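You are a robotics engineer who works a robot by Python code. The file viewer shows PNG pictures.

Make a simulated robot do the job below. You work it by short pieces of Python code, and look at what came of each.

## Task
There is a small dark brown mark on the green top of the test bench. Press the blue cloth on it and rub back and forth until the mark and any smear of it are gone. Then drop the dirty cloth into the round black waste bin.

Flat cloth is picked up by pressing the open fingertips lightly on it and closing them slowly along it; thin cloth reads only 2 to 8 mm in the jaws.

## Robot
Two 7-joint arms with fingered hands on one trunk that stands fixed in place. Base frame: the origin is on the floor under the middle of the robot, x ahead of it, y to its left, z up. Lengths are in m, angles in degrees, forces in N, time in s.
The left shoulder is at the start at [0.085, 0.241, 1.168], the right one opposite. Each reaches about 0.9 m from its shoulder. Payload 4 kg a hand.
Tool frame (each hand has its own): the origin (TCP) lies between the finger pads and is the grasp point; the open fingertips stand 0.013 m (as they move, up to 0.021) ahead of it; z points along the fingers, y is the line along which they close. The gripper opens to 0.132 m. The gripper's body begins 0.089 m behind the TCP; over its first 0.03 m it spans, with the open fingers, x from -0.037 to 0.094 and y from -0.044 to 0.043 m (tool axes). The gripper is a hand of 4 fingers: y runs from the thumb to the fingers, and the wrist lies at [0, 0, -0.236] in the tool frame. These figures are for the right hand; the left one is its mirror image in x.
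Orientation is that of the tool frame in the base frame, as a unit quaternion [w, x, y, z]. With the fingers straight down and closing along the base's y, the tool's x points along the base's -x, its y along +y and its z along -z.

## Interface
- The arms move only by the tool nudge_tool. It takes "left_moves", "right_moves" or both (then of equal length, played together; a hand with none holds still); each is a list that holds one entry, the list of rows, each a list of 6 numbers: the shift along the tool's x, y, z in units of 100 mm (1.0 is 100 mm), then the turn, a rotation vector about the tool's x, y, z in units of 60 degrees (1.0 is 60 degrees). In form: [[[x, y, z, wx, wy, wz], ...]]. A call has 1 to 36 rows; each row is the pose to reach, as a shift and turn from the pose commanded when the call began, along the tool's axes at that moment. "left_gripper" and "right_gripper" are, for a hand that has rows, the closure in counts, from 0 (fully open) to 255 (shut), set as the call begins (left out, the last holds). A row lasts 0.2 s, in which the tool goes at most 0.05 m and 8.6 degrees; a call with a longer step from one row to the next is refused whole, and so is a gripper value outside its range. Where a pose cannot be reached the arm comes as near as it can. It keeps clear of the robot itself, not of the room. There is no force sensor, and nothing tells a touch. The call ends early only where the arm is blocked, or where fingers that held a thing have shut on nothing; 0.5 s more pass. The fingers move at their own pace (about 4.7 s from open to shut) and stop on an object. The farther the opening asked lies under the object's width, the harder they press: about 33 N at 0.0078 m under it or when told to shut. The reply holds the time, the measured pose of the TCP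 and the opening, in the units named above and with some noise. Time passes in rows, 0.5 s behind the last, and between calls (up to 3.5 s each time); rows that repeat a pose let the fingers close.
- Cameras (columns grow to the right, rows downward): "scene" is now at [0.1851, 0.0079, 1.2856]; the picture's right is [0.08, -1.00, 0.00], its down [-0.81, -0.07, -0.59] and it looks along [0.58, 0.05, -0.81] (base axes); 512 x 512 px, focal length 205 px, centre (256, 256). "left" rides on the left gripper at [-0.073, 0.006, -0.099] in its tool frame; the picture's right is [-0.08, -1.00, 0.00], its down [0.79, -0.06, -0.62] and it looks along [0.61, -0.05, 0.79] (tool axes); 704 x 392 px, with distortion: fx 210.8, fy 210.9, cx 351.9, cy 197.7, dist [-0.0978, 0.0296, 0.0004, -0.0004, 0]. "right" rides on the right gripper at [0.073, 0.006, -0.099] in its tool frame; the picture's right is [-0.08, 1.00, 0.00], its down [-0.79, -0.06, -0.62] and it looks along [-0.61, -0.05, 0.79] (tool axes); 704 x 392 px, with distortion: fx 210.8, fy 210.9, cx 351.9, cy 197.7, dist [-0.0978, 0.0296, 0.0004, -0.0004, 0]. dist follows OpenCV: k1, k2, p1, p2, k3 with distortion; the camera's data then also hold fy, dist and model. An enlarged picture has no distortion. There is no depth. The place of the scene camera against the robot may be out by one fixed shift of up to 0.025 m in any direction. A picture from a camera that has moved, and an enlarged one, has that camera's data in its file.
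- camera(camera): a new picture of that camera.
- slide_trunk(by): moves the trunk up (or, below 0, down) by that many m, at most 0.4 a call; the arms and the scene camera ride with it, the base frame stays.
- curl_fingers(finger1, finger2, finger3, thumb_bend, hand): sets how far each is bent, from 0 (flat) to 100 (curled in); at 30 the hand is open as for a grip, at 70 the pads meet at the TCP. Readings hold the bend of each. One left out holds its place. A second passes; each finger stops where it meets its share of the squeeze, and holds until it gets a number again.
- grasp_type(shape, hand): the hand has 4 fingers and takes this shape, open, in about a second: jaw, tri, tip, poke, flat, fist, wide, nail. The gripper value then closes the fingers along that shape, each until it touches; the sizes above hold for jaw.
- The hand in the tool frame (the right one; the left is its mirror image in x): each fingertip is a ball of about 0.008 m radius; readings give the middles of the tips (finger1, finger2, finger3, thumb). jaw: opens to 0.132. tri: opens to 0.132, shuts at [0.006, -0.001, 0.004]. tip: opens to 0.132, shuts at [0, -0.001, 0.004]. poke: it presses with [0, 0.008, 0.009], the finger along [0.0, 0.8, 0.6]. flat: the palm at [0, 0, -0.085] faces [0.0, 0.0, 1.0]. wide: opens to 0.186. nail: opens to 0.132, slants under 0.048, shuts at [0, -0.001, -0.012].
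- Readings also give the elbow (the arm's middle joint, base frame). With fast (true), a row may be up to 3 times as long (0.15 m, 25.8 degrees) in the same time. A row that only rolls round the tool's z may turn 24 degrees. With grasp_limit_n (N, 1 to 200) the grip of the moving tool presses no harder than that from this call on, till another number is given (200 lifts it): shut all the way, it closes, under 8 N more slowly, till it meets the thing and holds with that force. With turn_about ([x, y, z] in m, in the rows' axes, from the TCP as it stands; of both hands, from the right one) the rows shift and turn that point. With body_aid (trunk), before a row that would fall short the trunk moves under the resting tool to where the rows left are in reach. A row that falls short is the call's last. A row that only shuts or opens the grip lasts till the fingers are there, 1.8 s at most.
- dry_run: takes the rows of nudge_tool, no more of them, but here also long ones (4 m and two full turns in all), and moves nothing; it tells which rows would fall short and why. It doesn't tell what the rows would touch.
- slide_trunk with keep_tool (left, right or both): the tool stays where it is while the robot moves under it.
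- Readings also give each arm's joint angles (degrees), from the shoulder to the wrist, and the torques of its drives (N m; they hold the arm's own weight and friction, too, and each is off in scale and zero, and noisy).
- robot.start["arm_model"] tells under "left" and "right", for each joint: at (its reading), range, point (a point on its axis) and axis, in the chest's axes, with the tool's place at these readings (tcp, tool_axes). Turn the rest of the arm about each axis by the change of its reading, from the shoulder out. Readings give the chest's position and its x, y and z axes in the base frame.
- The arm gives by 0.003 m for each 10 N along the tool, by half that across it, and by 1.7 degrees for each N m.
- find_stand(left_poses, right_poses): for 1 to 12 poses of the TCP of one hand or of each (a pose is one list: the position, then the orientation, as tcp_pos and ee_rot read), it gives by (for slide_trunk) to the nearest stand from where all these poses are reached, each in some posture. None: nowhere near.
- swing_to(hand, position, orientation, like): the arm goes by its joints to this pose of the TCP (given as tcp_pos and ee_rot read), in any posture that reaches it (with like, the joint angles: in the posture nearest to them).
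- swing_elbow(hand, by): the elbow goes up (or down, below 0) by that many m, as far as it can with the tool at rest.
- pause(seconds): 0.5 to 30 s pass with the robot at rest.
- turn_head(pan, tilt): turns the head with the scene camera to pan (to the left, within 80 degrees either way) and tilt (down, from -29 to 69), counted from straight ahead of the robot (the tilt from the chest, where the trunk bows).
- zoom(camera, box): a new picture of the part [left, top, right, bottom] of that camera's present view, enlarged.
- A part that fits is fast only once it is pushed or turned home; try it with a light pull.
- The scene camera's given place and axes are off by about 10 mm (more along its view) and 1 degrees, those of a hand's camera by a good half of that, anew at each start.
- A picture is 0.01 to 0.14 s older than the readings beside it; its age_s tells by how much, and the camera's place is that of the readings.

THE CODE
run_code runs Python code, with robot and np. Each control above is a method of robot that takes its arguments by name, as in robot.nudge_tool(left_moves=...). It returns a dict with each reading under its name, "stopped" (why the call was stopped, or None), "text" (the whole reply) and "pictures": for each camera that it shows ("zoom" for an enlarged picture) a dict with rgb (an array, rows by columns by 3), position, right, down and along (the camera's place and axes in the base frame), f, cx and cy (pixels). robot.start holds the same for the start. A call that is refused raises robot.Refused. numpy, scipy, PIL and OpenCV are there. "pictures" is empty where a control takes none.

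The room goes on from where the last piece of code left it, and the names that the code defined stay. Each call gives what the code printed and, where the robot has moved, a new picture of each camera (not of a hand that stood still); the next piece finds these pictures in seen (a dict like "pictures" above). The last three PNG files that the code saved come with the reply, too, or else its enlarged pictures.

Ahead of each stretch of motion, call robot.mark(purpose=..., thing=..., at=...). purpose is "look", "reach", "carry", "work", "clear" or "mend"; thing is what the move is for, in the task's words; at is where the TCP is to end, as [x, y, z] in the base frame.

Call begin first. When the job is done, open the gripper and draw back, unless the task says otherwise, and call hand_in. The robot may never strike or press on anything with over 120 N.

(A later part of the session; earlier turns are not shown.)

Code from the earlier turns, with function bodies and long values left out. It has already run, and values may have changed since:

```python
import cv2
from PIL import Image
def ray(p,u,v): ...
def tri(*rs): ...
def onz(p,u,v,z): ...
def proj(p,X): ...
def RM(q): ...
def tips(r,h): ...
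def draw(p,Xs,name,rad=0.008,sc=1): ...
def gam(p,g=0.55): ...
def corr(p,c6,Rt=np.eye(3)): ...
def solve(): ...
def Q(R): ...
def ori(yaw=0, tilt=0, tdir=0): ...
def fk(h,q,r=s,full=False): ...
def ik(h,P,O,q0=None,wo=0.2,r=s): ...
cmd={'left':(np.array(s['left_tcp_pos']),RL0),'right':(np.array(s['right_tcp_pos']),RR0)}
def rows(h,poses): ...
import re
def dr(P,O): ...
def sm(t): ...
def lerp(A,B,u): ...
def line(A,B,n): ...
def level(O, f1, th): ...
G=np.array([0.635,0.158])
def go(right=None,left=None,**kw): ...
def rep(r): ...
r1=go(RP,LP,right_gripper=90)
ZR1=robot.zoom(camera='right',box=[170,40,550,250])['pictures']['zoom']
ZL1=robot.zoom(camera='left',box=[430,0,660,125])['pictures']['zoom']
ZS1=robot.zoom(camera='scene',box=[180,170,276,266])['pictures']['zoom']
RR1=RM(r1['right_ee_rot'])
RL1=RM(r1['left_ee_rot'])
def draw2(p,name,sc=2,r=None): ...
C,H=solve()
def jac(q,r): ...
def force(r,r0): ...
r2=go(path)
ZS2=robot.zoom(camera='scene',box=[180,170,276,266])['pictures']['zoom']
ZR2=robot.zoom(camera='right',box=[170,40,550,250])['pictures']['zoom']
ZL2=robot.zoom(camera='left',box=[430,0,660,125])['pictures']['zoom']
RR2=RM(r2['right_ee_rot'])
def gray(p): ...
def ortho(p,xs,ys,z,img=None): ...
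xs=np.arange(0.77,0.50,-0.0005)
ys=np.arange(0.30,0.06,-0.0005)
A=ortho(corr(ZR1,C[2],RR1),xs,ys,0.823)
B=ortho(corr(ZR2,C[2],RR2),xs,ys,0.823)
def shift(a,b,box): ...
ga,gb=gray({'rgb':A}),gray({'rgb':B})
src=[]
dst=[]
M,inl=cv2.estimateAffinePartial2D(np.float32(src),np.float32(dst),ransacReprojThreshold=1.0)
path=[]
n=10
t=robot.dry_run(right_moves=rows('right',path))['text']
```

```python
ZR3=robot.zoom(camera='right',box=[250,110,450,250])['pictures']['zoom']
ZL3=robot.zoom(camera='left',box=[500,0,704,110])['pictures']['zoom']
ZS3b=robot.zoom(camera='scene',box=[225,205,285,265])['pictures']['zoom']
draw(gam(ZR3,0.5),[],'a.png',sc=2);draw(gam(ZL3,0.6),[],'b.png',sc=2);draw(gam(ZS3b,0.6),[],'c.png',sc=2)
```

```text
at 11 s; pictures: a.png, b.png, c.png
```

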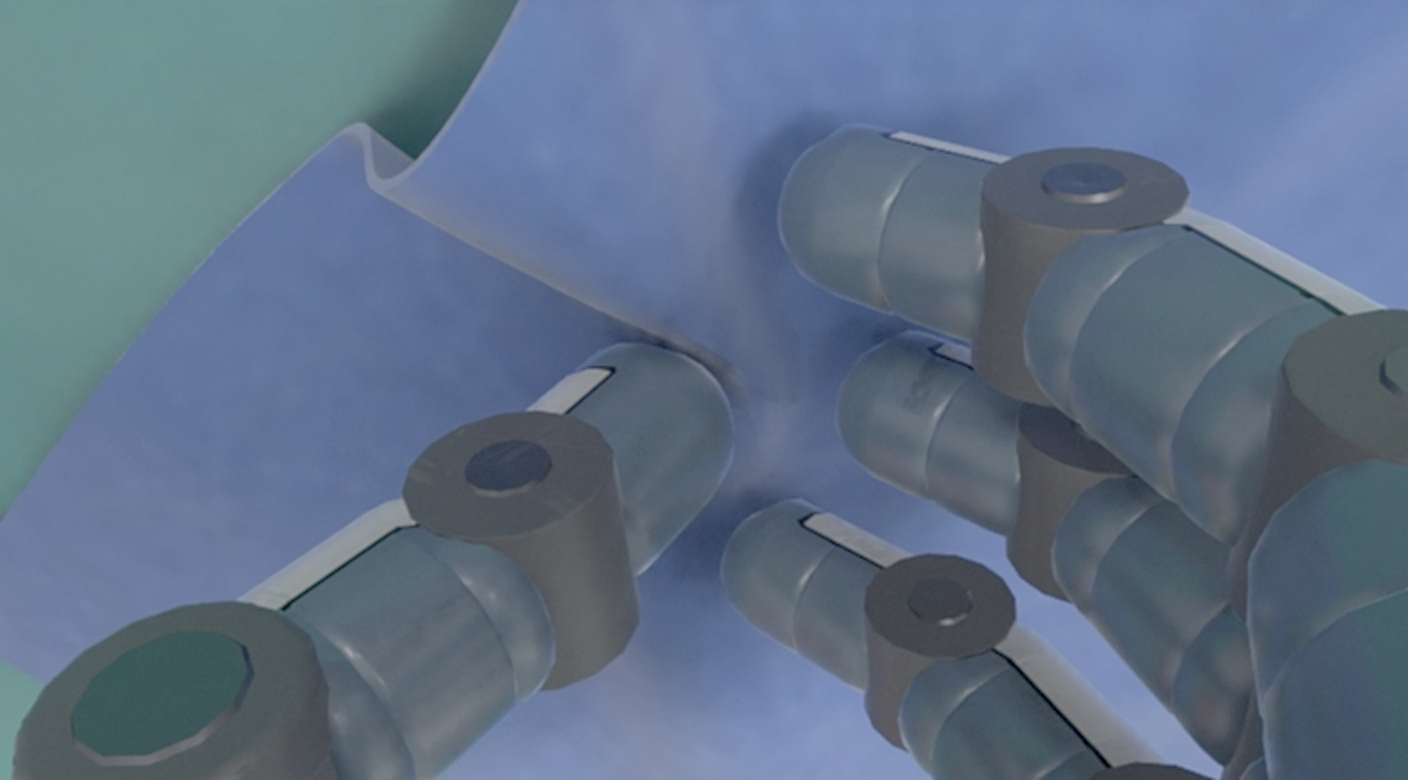

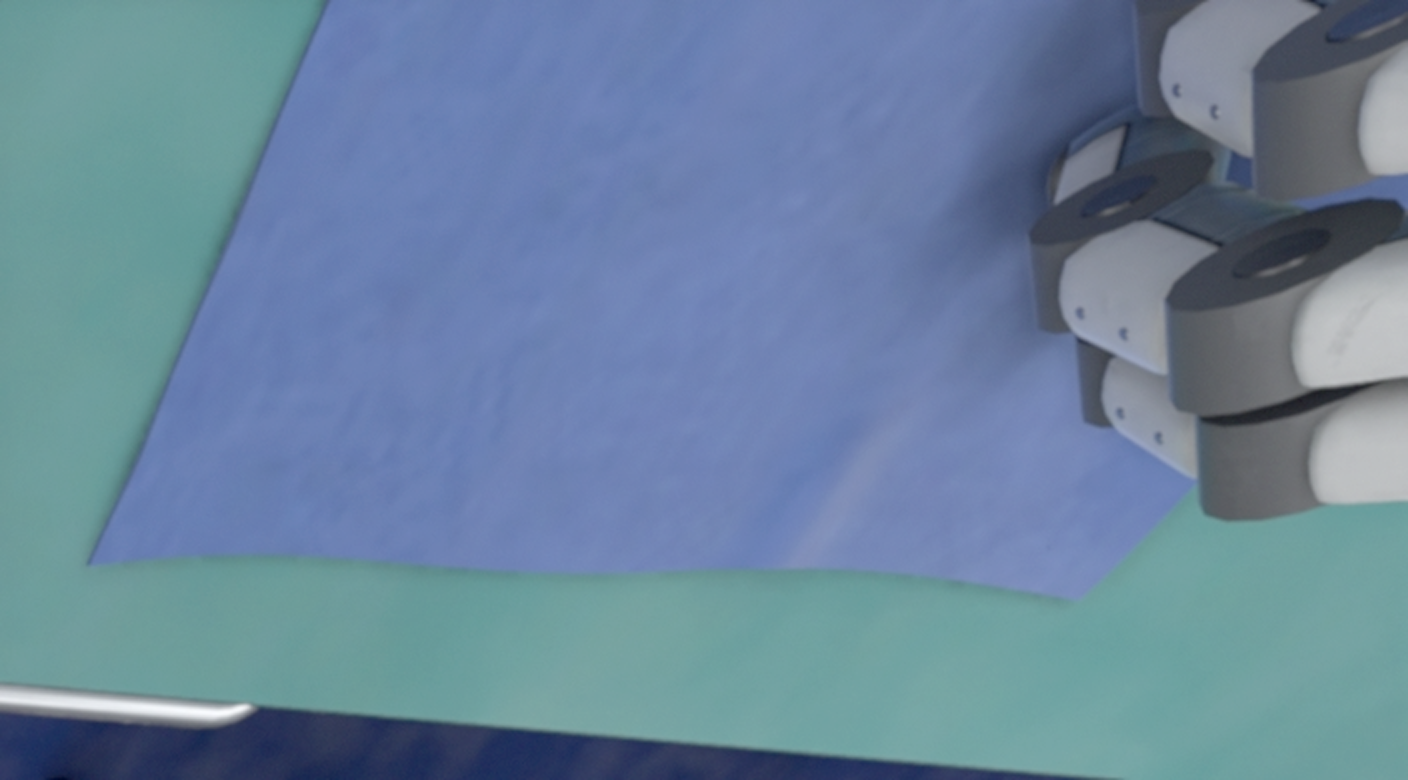

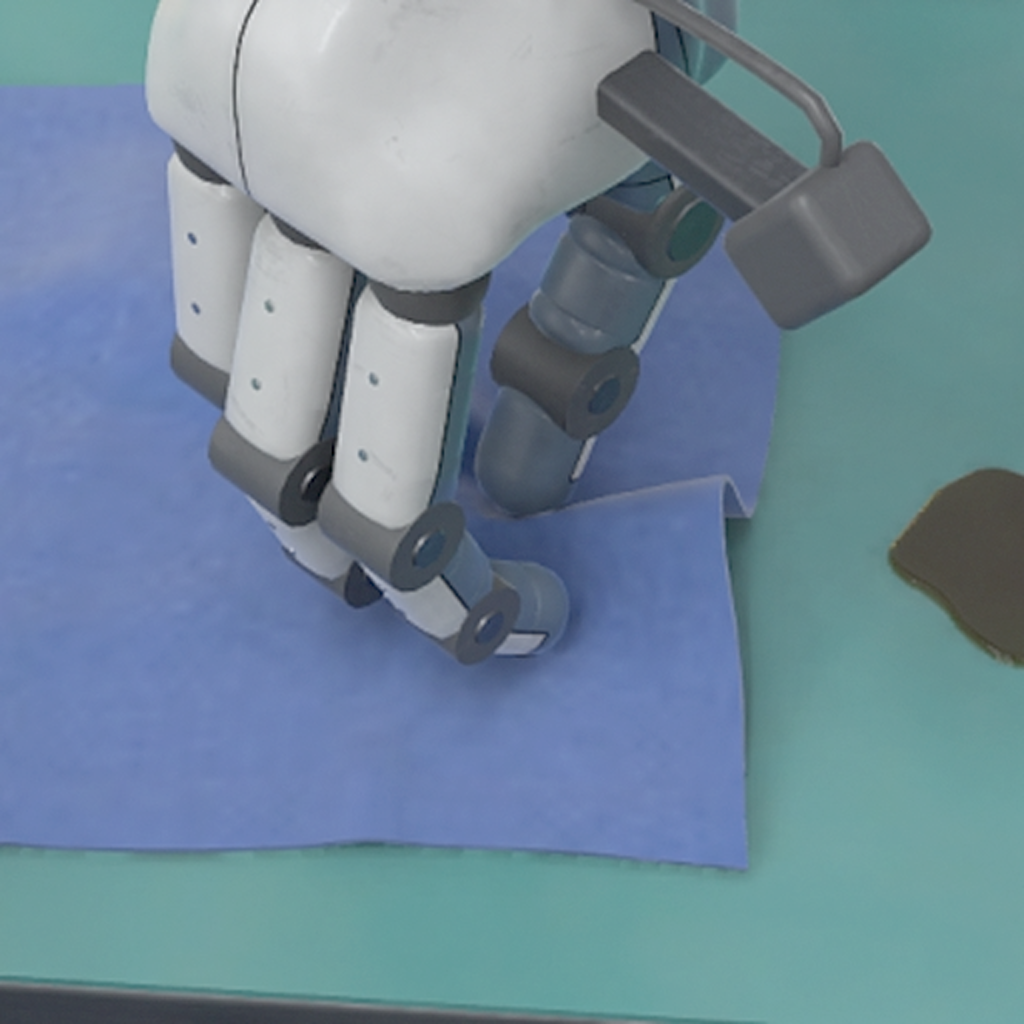

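```python
robot.mark(purpose='carry',thing='blue cloth',at=[0.622,0.08,0.862])
r4=go(line(cmd['right'],([0.622,0.082,0.862],ori(50)),5))
ZR4=robot.zoom(camera='right',box=[250,110,450,250])['pictures']['zoom']
ZL4=robot.zoom(camera='left',box=[500,0,704,110])['pictures']['zoom']
ZS4=robot.zoom(camera='scene',box=[200,185,296,281])['pictures']['zoom']
draw(gam(ZR4,0.5),[],'a.png',sc=1);draw(gam(ZL4,0.6),[],'b.png',sc=1);draw(gam(ZS4,0.6),[],'c.png',sc=2)
```

```text
stopped None t 12.5
right_tcp_pos [0.6213, 0.0817, 0.8608]
right_width 0.0001
right_bend [74.0, 64.0, 76.0, 91.0]
right_fingertips [[0.0228, -0.0007, 0.0019], [0.0001, 0.0168, 0.0061], [-0.024, -0.0048, 0.0012], [0.0003, 0.006, -0.0015]]
right_joint angles [96.5, -9.1, 75.9, 46.8, 98.9, 78.9, 95.1]
right_joint torques [26.88, -0.88, 5.83, -1.83, -0.01, -0.04, 0.04]
chest position [0.065, 0.0002, 1.17]
err mm [-0.7 -0.3 -1.2] deg [0.1  0.05 0.16]
tips [[0.6072 0.0637 0.8589]
 [0.6083 0.0924 0.8547]
 [0.6404 0.0971 0.8596]
 [0.6165 0.0853 0.8623]]
at 13 s; pictures: scene, right, a.png, b.png, c.png
```

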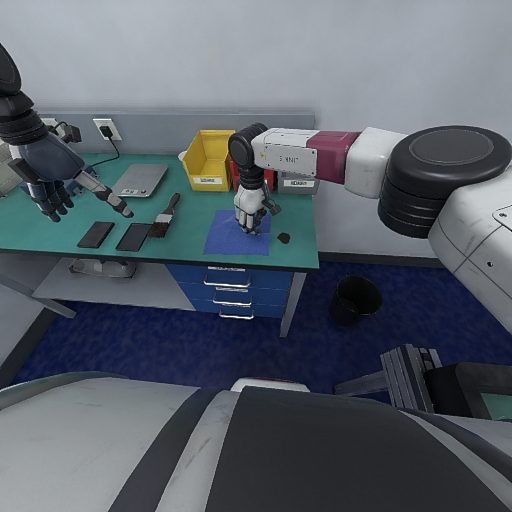

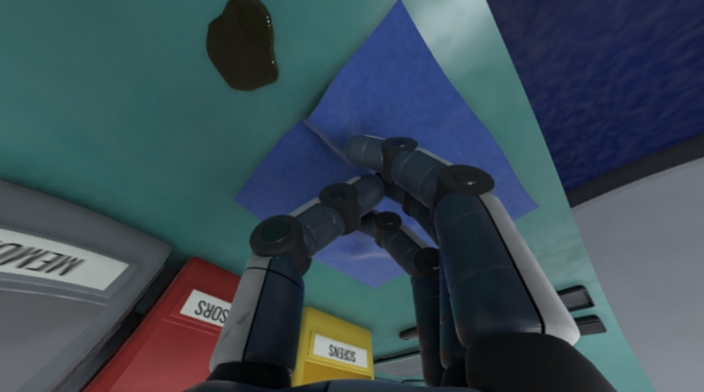

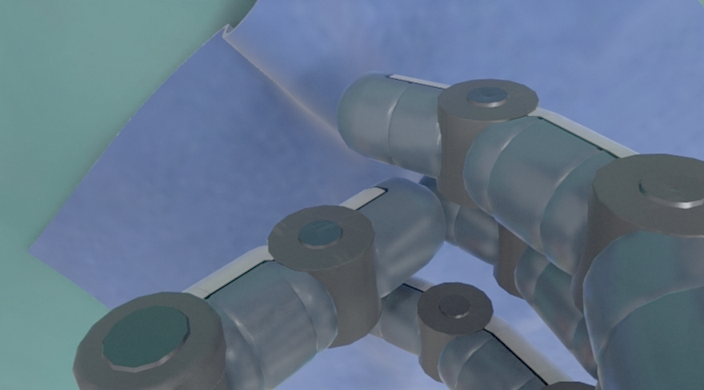

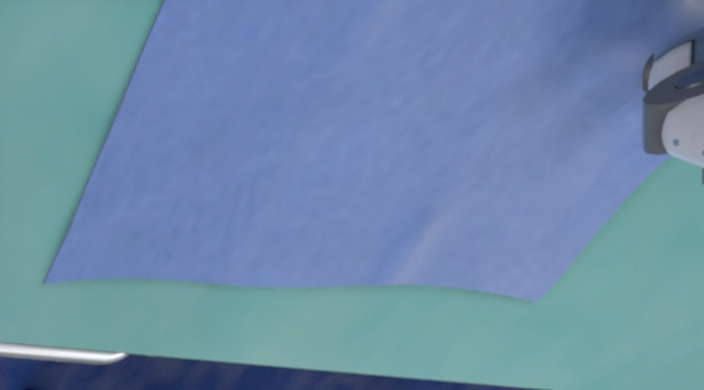

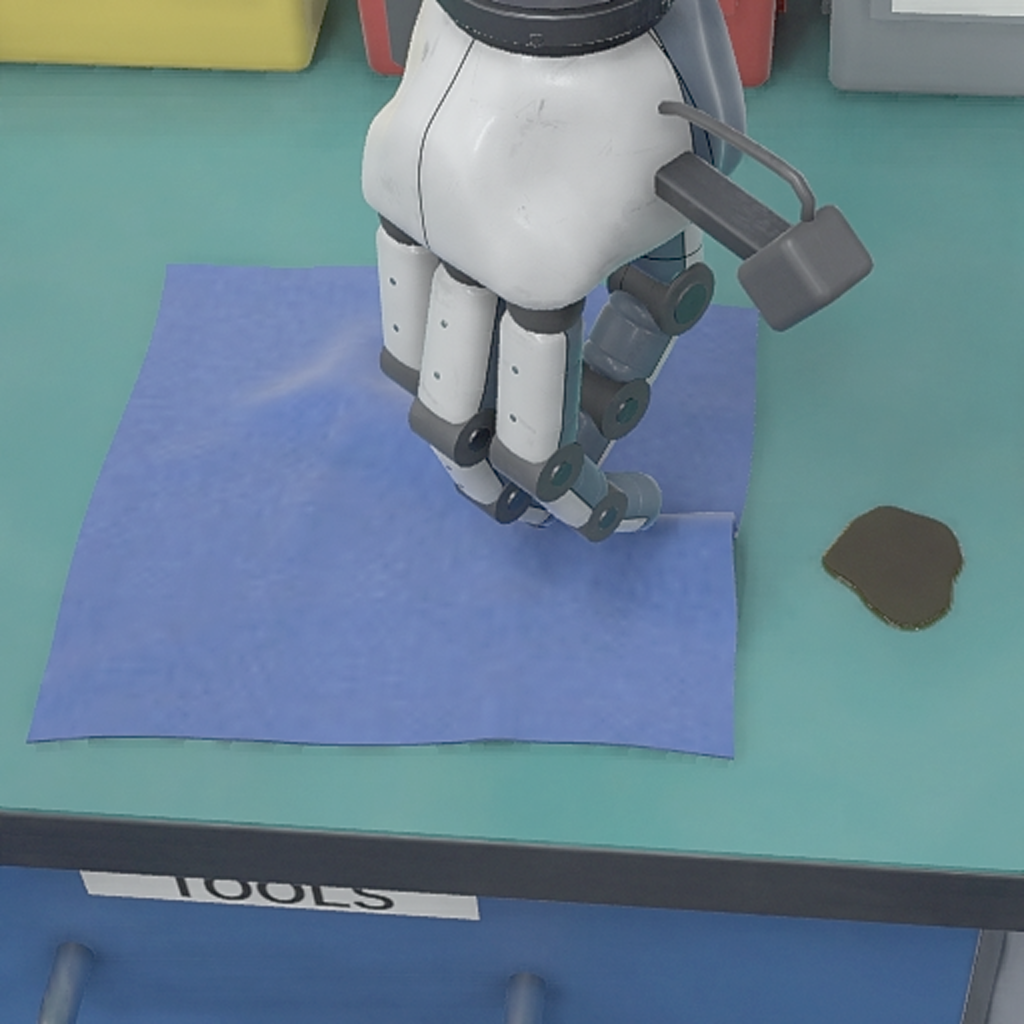

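```python
Zc=corr(ZS4,C[0])
for uv in [(28,742),(735,757),(758,309),(166,265),(738,535),(250,405),(360,325)]: print(uv,onz(Zc,uv[0]/2,uv[1]/2,0.823))
RR4=RM(r4['right_ee_rot'])
print('ridge top',tri(ray(Zc,733/2,514/2),ray(corr(ZR4,C[2],RR4),226,37)))
xs=np.arange(0.80,0.49,-0.0005);ys=np.arange(0.30,-0.12,-0.0005)
A=ortho(Zc,xs,ys,0.823);B=ortho(corr(seen['right'],C[2],RR4),xs,ys,0.823)
Image.fromarray((255*(np.hstack([A,B])/255.)**0.6).astype(np.uint8)).save('a.png')
print(r4['text'])
def dr2(P,O):
    r=robot.dry_run(right_moves=rows('right',[(np.array(P)+[0,0,0.025],O),(P,O)]))
    tx=r['text'].split('\n')[0];m=re.search(r'row \d: (.*?); short by ([\d.]+)',tx)
    return (m.group(1)[-20:],m.group(2)) if m else tx[:100]
for P in ([0.64,0.09],[0.64,0.08],[0.635,0.09],[0.63,0.10],[0.62,0.10],[0.62,0.11]):
    print(P,dr2(P+[0.831],ori(90)),dr2(P+[0.831],ori(90,2,90)))
```

```text
(28, 742) [0.5362 0.2294 0.823 ]
(735, 757) [0.5453 0.0331 0.823 ]
(758, 309) [0.7261 0.0355 0.823 ]
(166, 265) [0.7352 0.2325 0.823 ]
(738, 535) [0.6273 0.0366 0.823 ]
(250, 405) [0.6718 0.1922 0.823 ]
(360, 325) [0.7104 0.1633 0.823 ]
ridge top (array([0.6242, 0.0383, 0.8352]), [0.0, 0.0])
time_s: 12.5
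left_tcp_pos: [0.4913, 0.4091, 1.0202]
left_ee_rot: [0.0, 0.0, 1.0, 0.0]
left_width: 0.1317
left_shape: jaw
left_bend: [30.0, 30.0, 30.0, 30.0]
left_fingertips: [[-0.023, 0.0739, 0.0046], [0.0004, 0.0741, 0.0051], [0.022, 0.0742, 0.0055], [0.0001, -0.0754, 0.0048]]
left_joint angles: [163.4, 18.6, -13.4, 105.4, -14.8, -47.1, 79.9]
left_joint torques: [12.53, -5.98, 1.8, -4.89, -0.03, 0.08, 0.13]
left_elbow: [0.2428, 0.3599, 1.4511]
right_tcp_pos: [0.6213, 0.0817, 0.8608]
right_ee_rot: [0.0, -0.424, 0.906, 0.001]
right_width: 0.0001
right_shape: jaw
right_bend: [74.0, 64.0, 76.0, 91.0]
right_fingertips: [[0.0228, -0.0007, 0.0019], [0.0001, 0.0168, 0.0061], [-0.024, -0.0048, 0.0012], [0.0003, 0.006, -0.0015]]
right_joint angles: [96.5, -9.1, 75.9, 46.8, 98.9, 78.9, 95.1]
right_joint torques: [26.88, -0.88, 5.83, -1.83, -0.01, -0.04, 0.04]
right_elbow: [0.4186, -0.1577, 1.1523]
right joints allow a turn about the tool's z of: [80.0, -260.0]
trunk travel left (down, up): [-0.181, 0.17]
chest position: [0.065, 0.0002, 1.17]
chest axes: [[0.991, 0.0, -0.1336], [0.0, 1.0, 0.0], [0.1336, 0.0, 0.991]]
head pan, tilt: [4.7, 54.2]
[0.64, 0.09] ("eet the robot's body", '0.004') ("eet the robot's body", '0.006')
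[0.64, 0.08] every row is in reach every row is in reach
[0.635, 0.09] ("eet the robot's body", '0.022') every row is in reach
[0.63, 0.1] ("eet the robot's body", '0.003') every row is in reach
[0.62, 0.1] every row is in reach every row is in reach
[0.62, 0.11] ("eet the robot's body", '0.005') every row is in reach
at 13 s; pictures: scene, a.png
```

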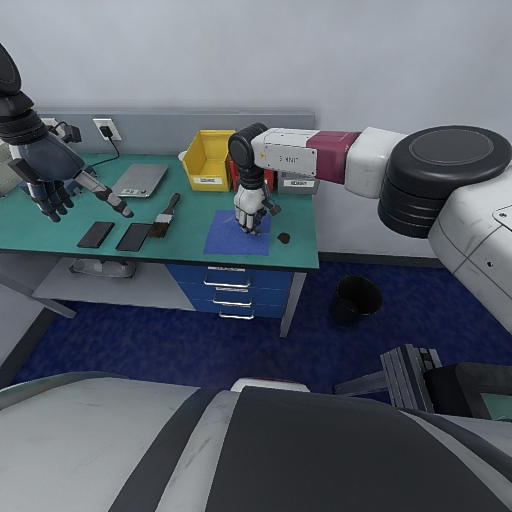

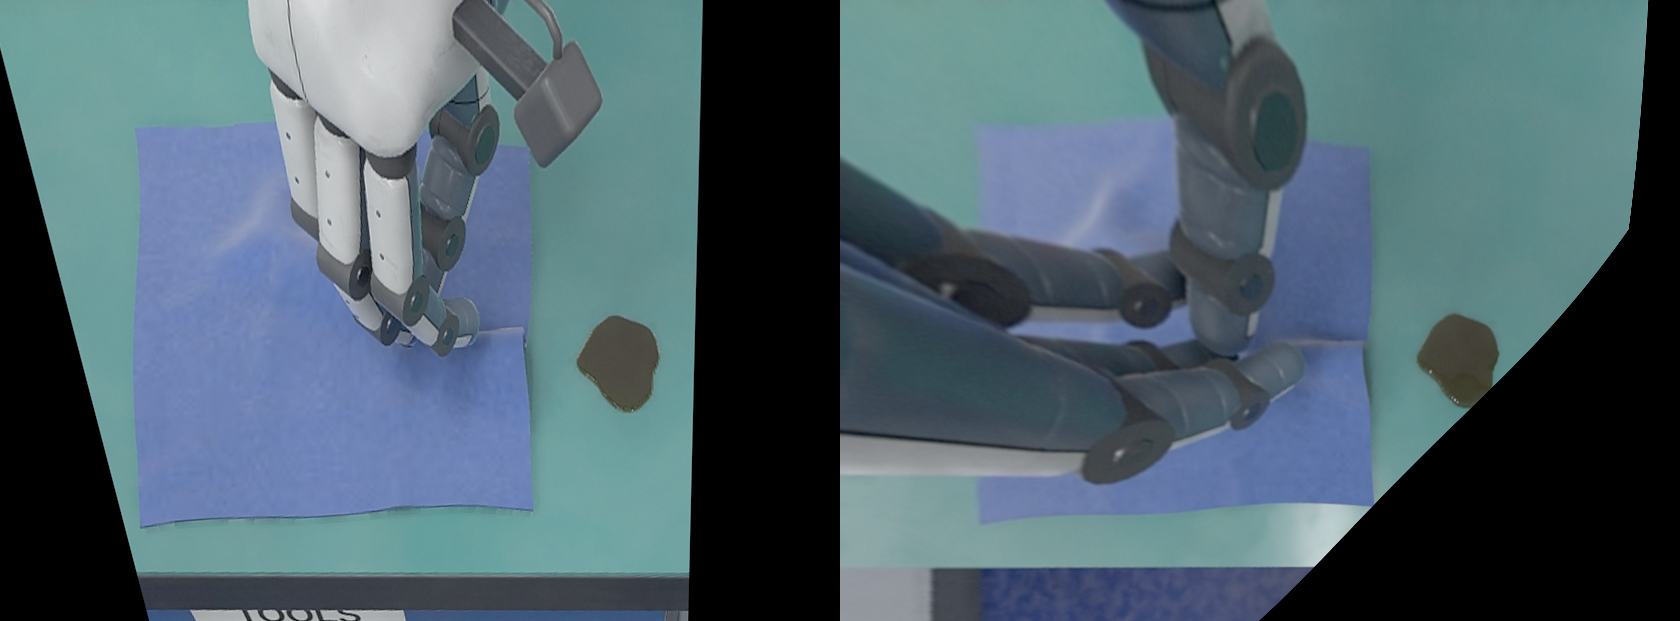

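```python
A0=cmd['right'];G2=np.array([0.626,0.086]);n=20;path=[]
for i in range(n):
    u=sm((i+1)/16);v=sm((i+1-11)/9)
    path.append((np.r_[A0[0][:2]*(1-u)+G2*u,0.862+(0.8315-0.862)*v],ori(50+40*u)))
t=robot.dry_run(right_moves=rows('right',path))['text'];print(t)
if 'every row' in t:
    robot.mark(purpose='mend',thing='blue cloth',at=[0.626,0.086,0.834])
    r5=go(path,right_gripper=72)
    print(force(r5,r4))
    ZR5=robot.zoom(camera='right',box=[170,40,550,250])['pictures']['zoom']
    ZS5=robot.zoom(camera='scene',box=[200,185,296,281])['pictures']['zoom']
    draw(gam(ZR5,0.6),[],'a.png',sc=2);draw(gam(ZS5,0.6),[],'b.png',sc=1)
```

```text
every row is in reach
right fingertips at the last pose, as now bent (base frame): [[0.622, 0.062, 0.829], [0.61, 0.085, 0.826], [0.626, 0.108, 0.829], [0.622, 0.085, 0.833]]
stopped None t 17.4
right_tcp_pos [0.6256, 0.085, 0.8332]
right_width 0.0942
right_bend [42.0, 42.0, 42.0, 42.0]
right_fingertips [[0.0232, 0.0552, 0.0051], [-0.0005, 0.0548, 0.0049], [-0.0228, 0.0543, 0.0047], [-0.0005, -0.0567, 0.004]]
right_joint angles [92.9, -11.6, 76.1, 40.9, 97.2, 77.9, 52.4]
right_joint torques [21.41, -0.84, 3.79, -0.9, -0.08, 0.76, -0.1]
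chest position [0.0647, 0.0003, 1.1701]
err mm [-0.4 -1.   1.7] deg [ 0.41  0.24 -0.16]
tips [[0.5703 0.062  0.8282]
 [0.5708 0.0857 0.8285]
 [0.5713 0.108  0.8289]
 [0.6823 0.0854 0.829 ]]
[2.3 2.3 8.4]
at 17 s; pictures: scene, right, a.png, b.png
```

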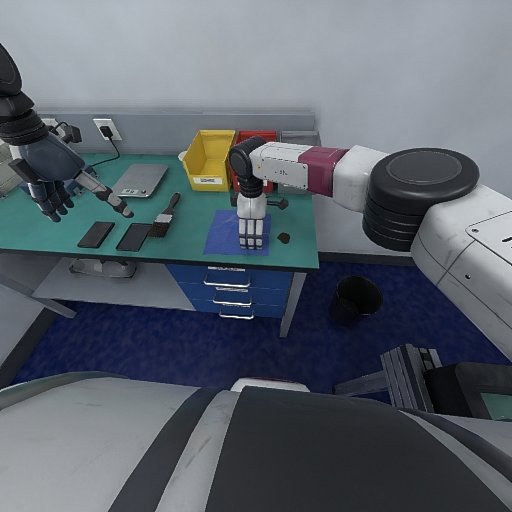

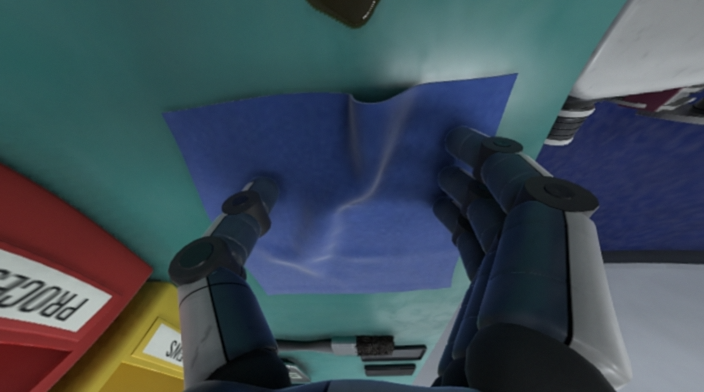

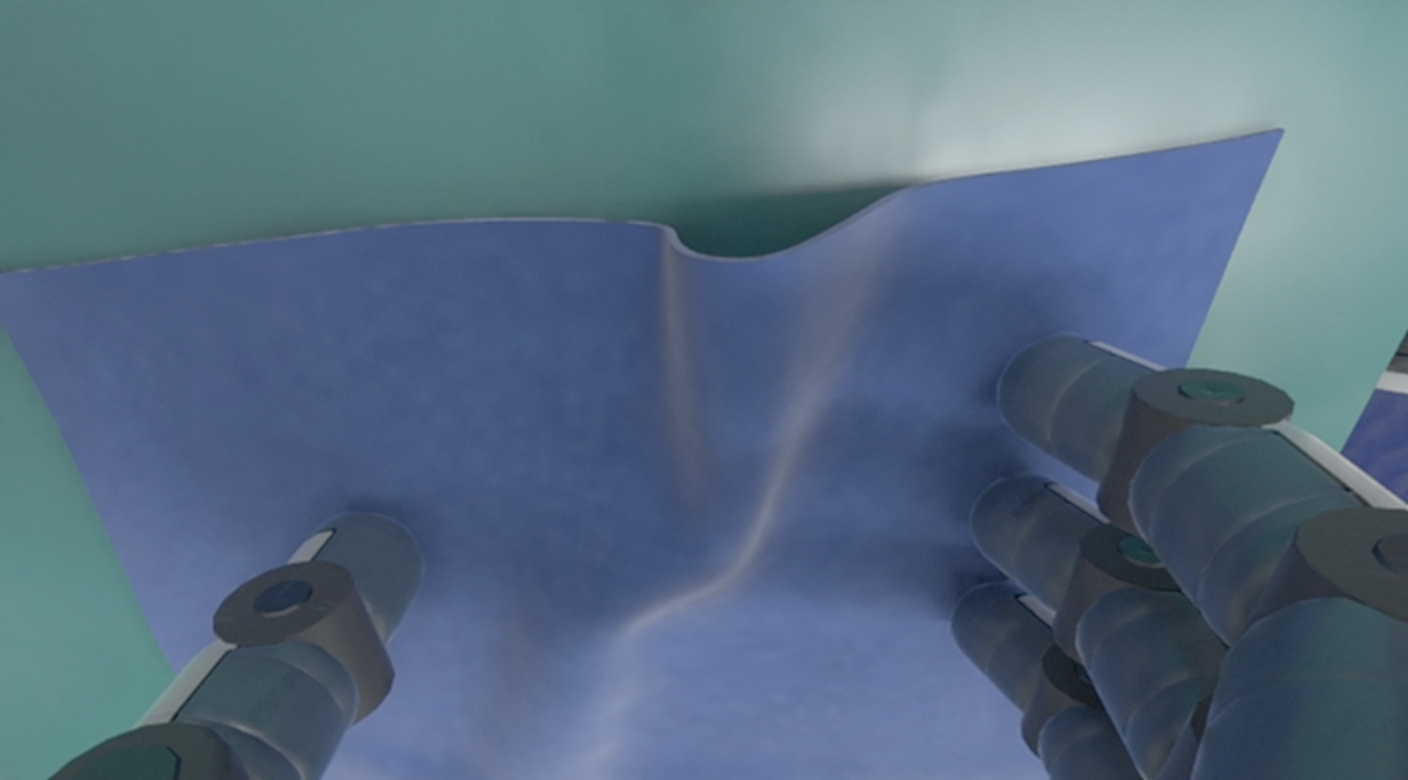

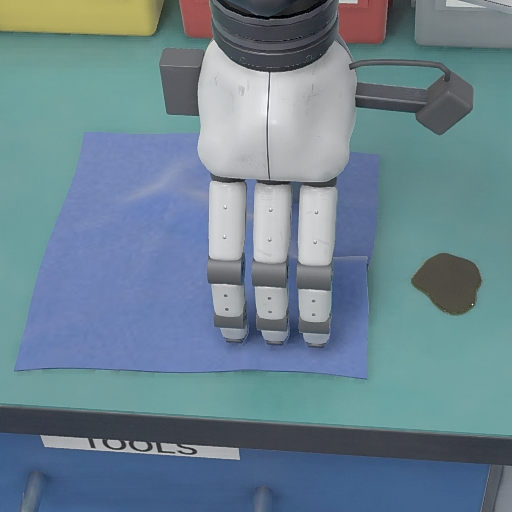

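```python
r6=go([cmd['right']],right_gripper=170)
print(force(r6,r4))
ZR6=robot.zoom(camera='right',box=[170,40,550,250])['pictures']['zoom']
ZS6=robot.zoom(camera='scene',box=[200,185,296,281])['pictures']['zoom']
draw(gam(ZR6,0.6),[],'a.png',sc=2);draw(gam(ZS6,0.6),[],'b.png',sc=1)
```

```text
stopped stopped in row 1 (right hand): the held thing left the tool; the commanded pose is now the measured one t 20.0
right_tcp_pos [0.6286, 0.085, 0.8353]
right_width 0.0455
right_bend [55.0, 55.0, 56.0, 57.0]
right_fingertips [[0.0232, 0.0326, 0.0055], [0.0002, 0.0334, 0.0063], [-0.0229, 0.032, 0.0061], [0.0005, -0.0315, 0.0043]]
right_joint angles [93.0, -12.1, 76.0, 39.7, 97.1, 78.3, 51.8]
right_joint torques [23.85, -1.01, 4.79, -0.21, 0.22, 0.42, 0.01]
chest position [0.0649, 0.0001, 1.17]
err mm [ 2.6 -1.   3.8] deg [-0.16  0.16 -0.08]
tips [[0.596  0.0618 0.83  ]
 [0.5952 0.0848 0.8291]
 [0.5966 0.1079 0.8292]
 [0.6601 0.0844 0.8309]]
[2.3 0.7 4.5]
at 20 s; pictures: scene, right, a.png, b.png
```

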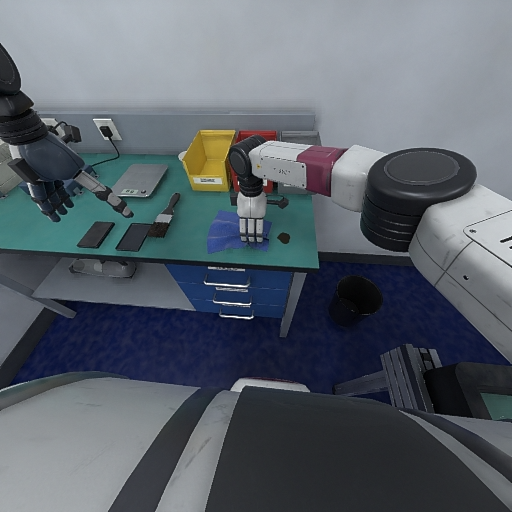

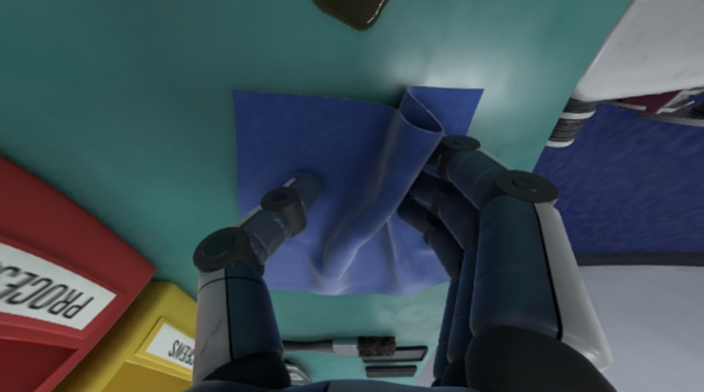

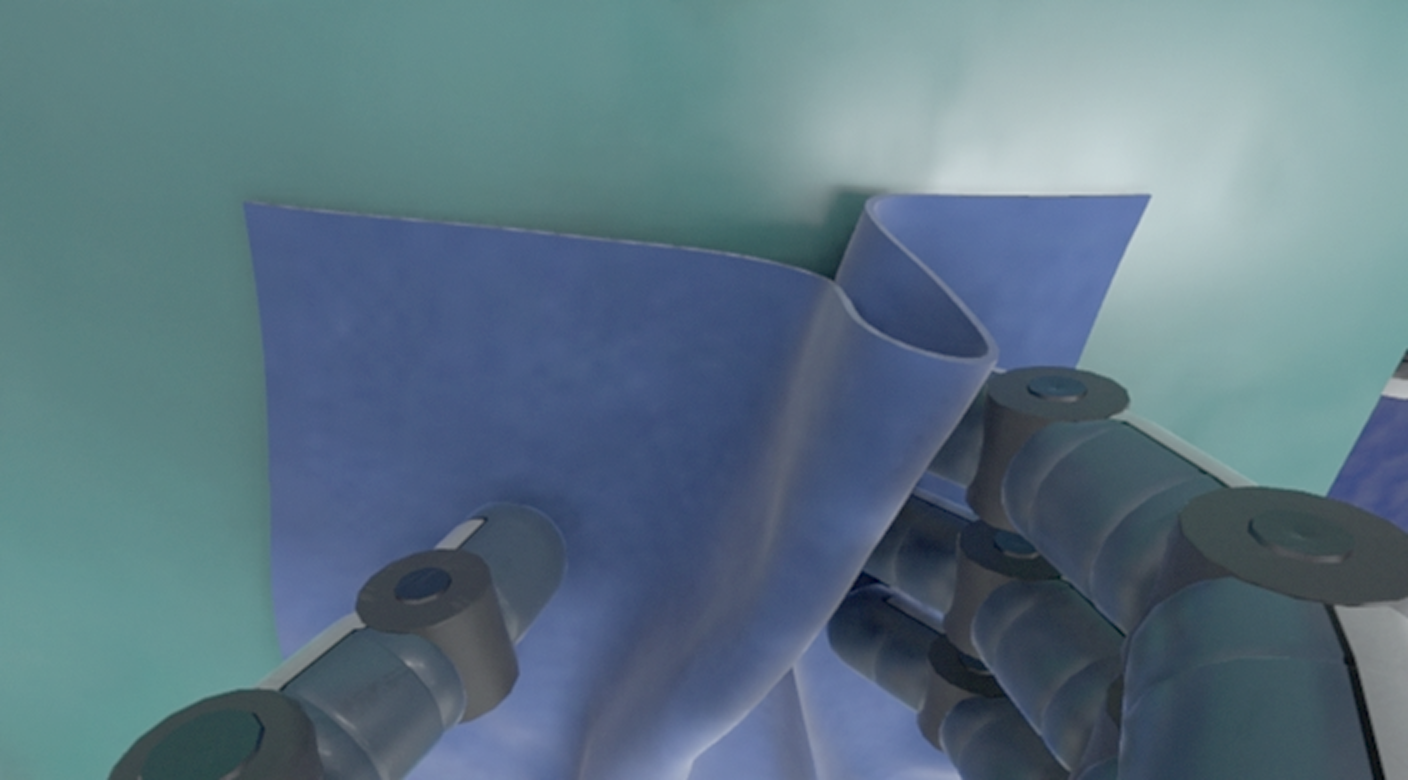

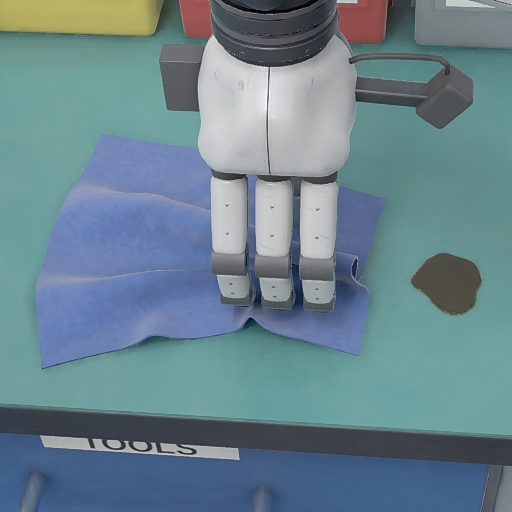

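```python
print(fk('right',r6['right_joint angles'],r6)[0],fk('right',r5['right_joint angles'],r5)[0])
cmd['right']=(np.array(r6['right_tcp_pos']),RM(r6['right_ee_rot']))
_go=go
def go(*a,**k):
    r=_go(*a,**k)
    if r['stopped'] and 'measured' in r['stopped']: cmd['right']=(np.array(r['right_tcp_pos']),RM(r['right_ee_rot']))
    return r
T=(np.array([0.6286,0.085,0.8333]),ori(90))
r7=go([T]*9,right_gripper=255)
print(force(r7,r4))
ZR7=robot.zoom(camera='right',box=[170,40,550,250])['pictures']['zoom']
ZS7=robot.zoom(camera='scene',box=[200,185,296,281])['pictures']['zoom']
draw(gam(ZR7,0.6),[],'a.png',sc=2);draw(gam(ZS7,0.6),[],'b.png',sc=1)
```

```text
[0.62904081 0.08412229 0.83568626] [0.62577462 0.0859058  0.83418827]
stopped None t 22.4
right_tcp_pos [0.6285, 0.0842, 0.8337]
right_width 0.0086
right_bend [73.0, 64.0, 75.0, 79.0]
right_fingertips [[0.0227, 0.0031, -0.0011], [0.0003, 0.018, 0.0042], [-0.023, -0.0003, -0.0015], [-0.0002, 0.0051, -0.0058]]
right_joint angles [92.9, -11.7, 75.8, 40.7, 96.8, 77.7, 52.3]
right_joint torques [22.37, -2.07, 4.23, -0.47, 0.24, 0.77, -0.05]
chest position [0.0649, 0.0002, 1.17]
err mm [-0.1 -0.8  0.4] deg [ 0.08 -0.24  0.  ]
tips [[0.6254 0.0615 0.8348]
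 [0.6105 0.0839 0.8294]
 [0.6288 0.1072 0.8352]
 [0.6234 0.0844 0.8395]]
[3.4 1.5 6.3]
at 23 s; pictures: scene, right, a.png, b.png
```

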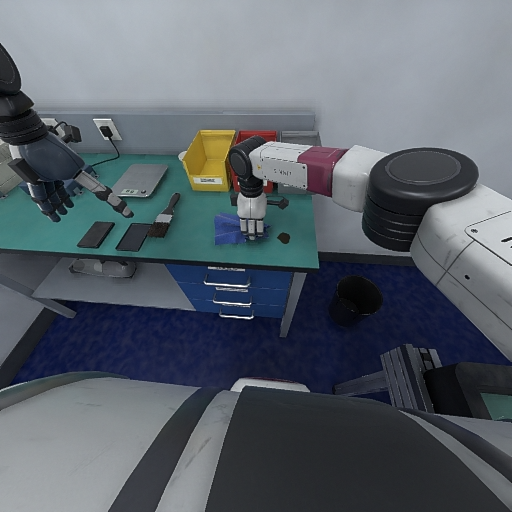

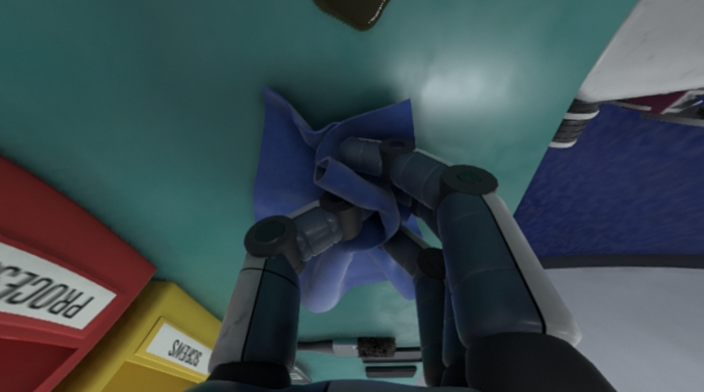

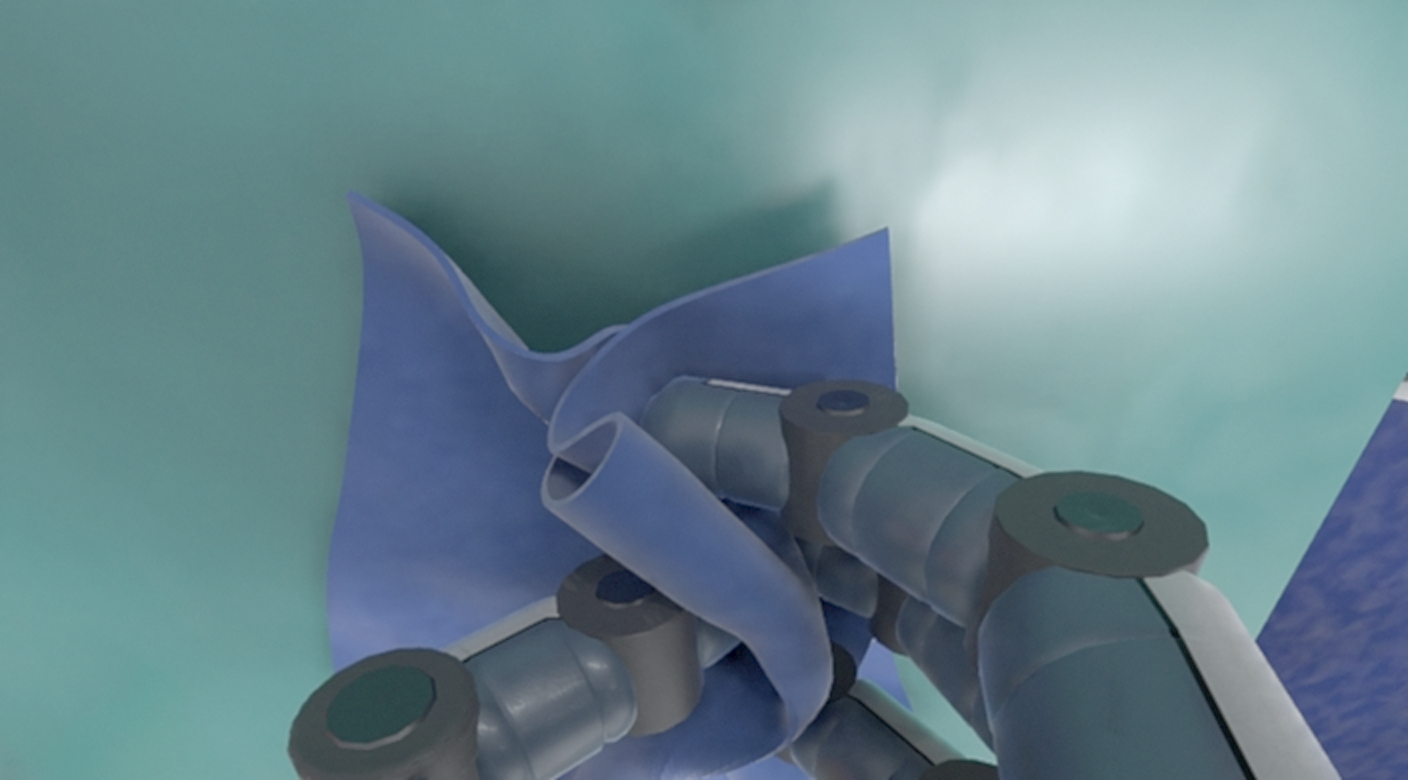

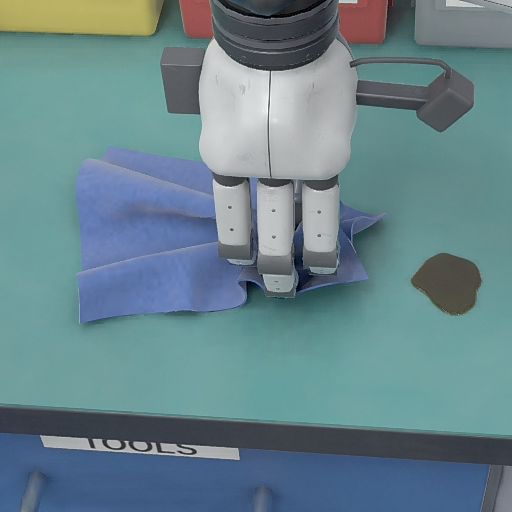

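```python
ZL7=robot.zoom(camera='left',box=[520,0,680,80])['pictures']['zoom']
ZS7b=robot.zoom(camera='scene',box=[228,208,278,258])['pictures']['zoom']
cs=[]
draw2(corr(ZL7,C[1],RL1),'a.png',r=r7);draw2(corr(ZS7b,C[0]),'b.png',r=r7)
```

```text
at 23 s; pictures: a.png, b.png
```

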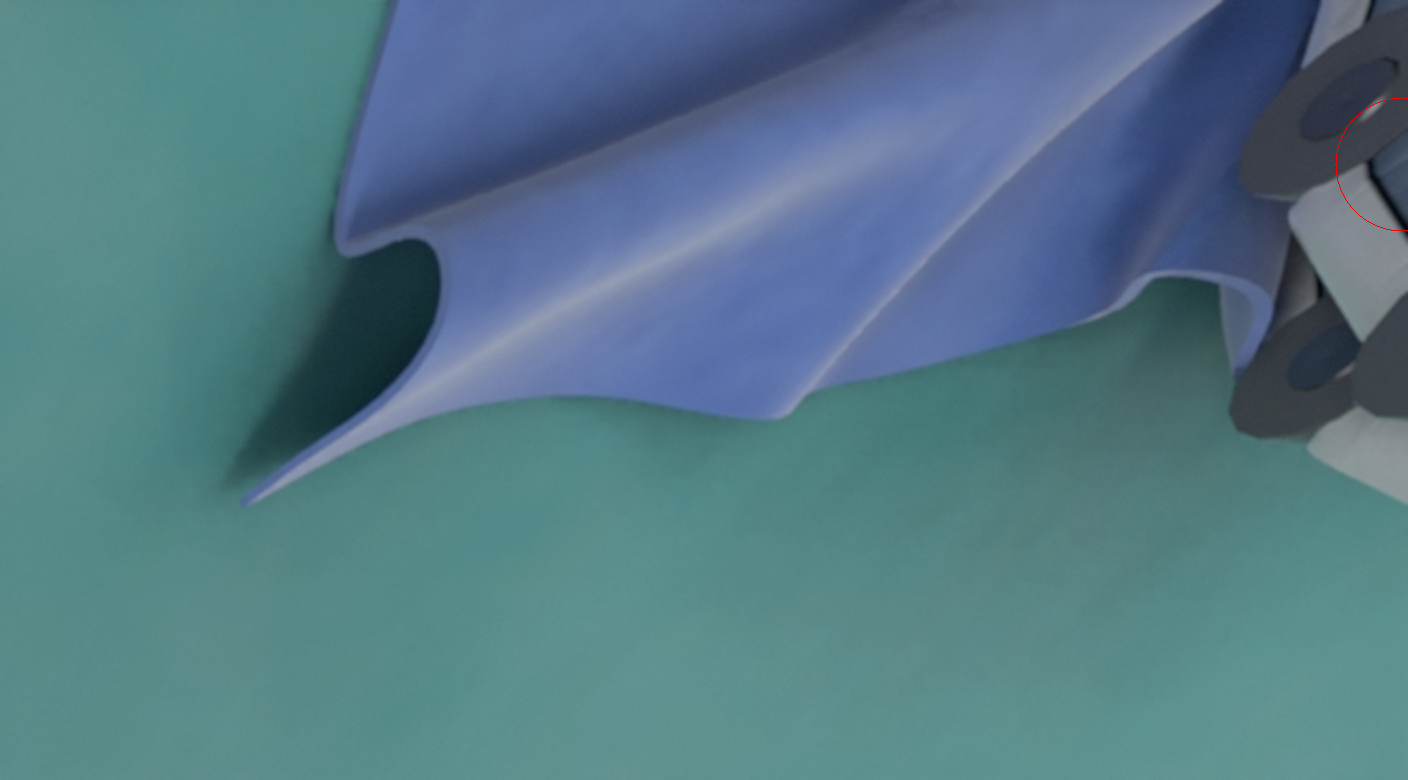

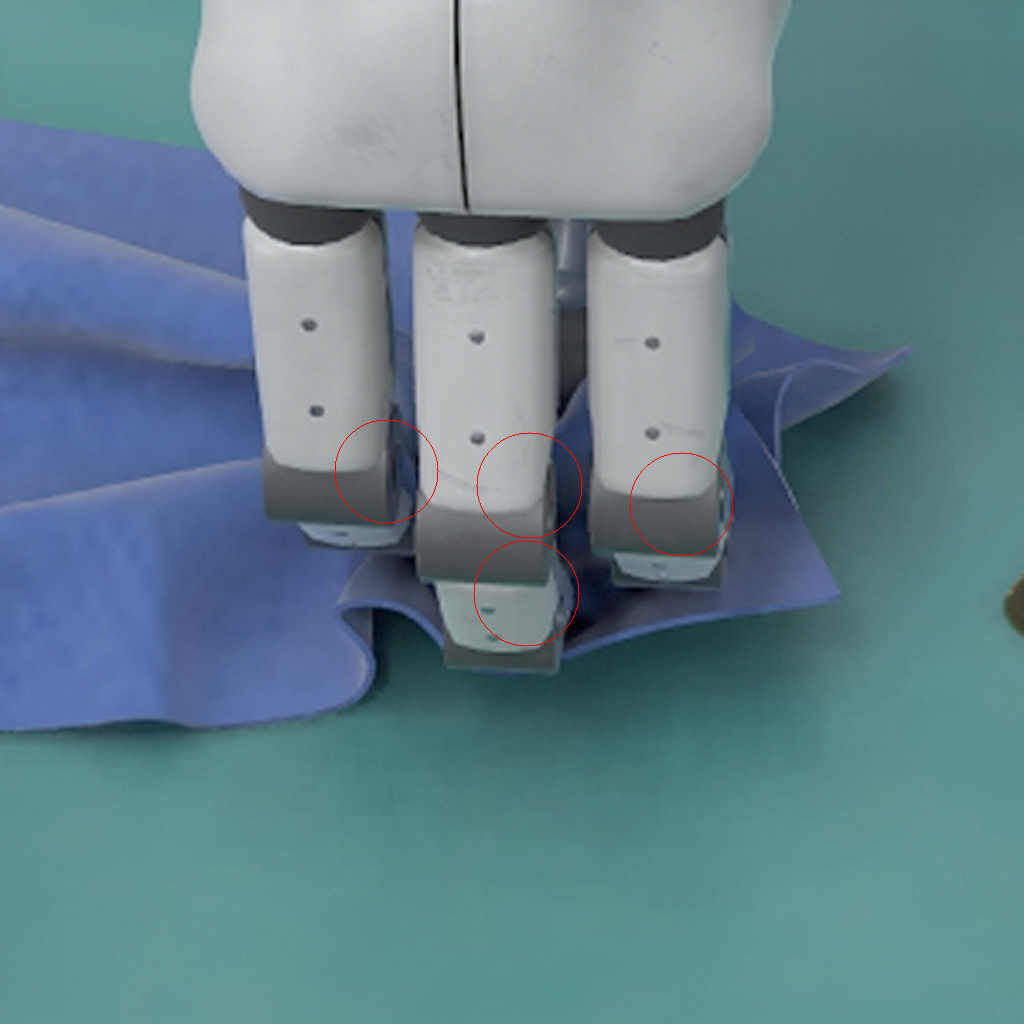

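```python
MK=np.array([0.620,-0.010]);YAW=30
OW=ori(YAW,15,YAW+90)
c0=np.array([0,0.007,0.001])
print([(OW@np.array(t))[2].round(4) for t in r7['right_fingertips']])
PW=MK-(OW@c0)[:2]
A0=cmd['right'];n=14;path=[]
for i in range(n):
    t=(i+1)/n;u=sm((t-0.12)/0.88)
    P,O=lerp(A0,(np.r_[PW,0.858],OW),u)
    P[2]=A0[0][2]+(0.872-A0[0][2])*sm(t/0.4)-0.014*sm((t-0.6)/0.4)
    path.append((P,O))
t=robot.dry_run(right_moves=rows('right',path))['text'];print(t)
if 'every row' in t:
    robot.mark(purpose='carry',thing='blue cloth',at=[float(PW[0]),float(PW[1]),0.833])
    r8=go(path)
    ZS8=robot.zoom(camera='scene',box=[235,185,331,281])['pictures']['zoom']
    ZL8=robot.zoom(camera='left',box=[580,0,704,100])['pictures']['zoom']
    draw2(corr(ZS8,C[0]),'a.png',r=r8);draw2(corr(ZL8,C[1],RL1),'b.png',r=r8,sc=1)
```

```text
[np.float64(0.0019), np.float64(0.0006), np.float64(0.0014), np.float64(0.0069)]
every row is in reach
right fingertips at the last pose, as now bent (base frame): [[0.603, -0.029, 0.857], [0.612, 0.001, 0.857], [0.644, -0.008, 0.858], [0.62, -0.012, 0.862]]
stopped None t 26.5
right_tcp_pos [0.622, -0.0172, 0.8567]
right_width 0.0
right_bend [77.0, 60.0, 79.0, 97.0]
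right_fingertips [[0.0226, -0.007, -0.0021], [-0.0005, 0.0229, 0.0079], [-0.0226, -0.0107, -0.0032], [0.0002, 0.0106, -0.0025]]
right_joint angles [94.5, 12.3, 79.9, 61.4, 107.1, 74.4, 105.9]
right_joint torques [27.63, 0.16, 7.33, -0.48, 0.12, -0.31, 0.06]
chest position [0.065, 0.0003, 1.17]
err mm [-1.5 -1.1 -1.3] deg [ 0.   -0.07 -0.2 ]
tips [[ 0.606  -0.0348  0.8569]
 [ 0.6104  0.004   0.855 ]
 [ 0.6472 -0.0157  0.8571]
 [ 0.6171 -0.009   0.8619]]
at 27 s; pictures: scene, right, a.png, b.png
```

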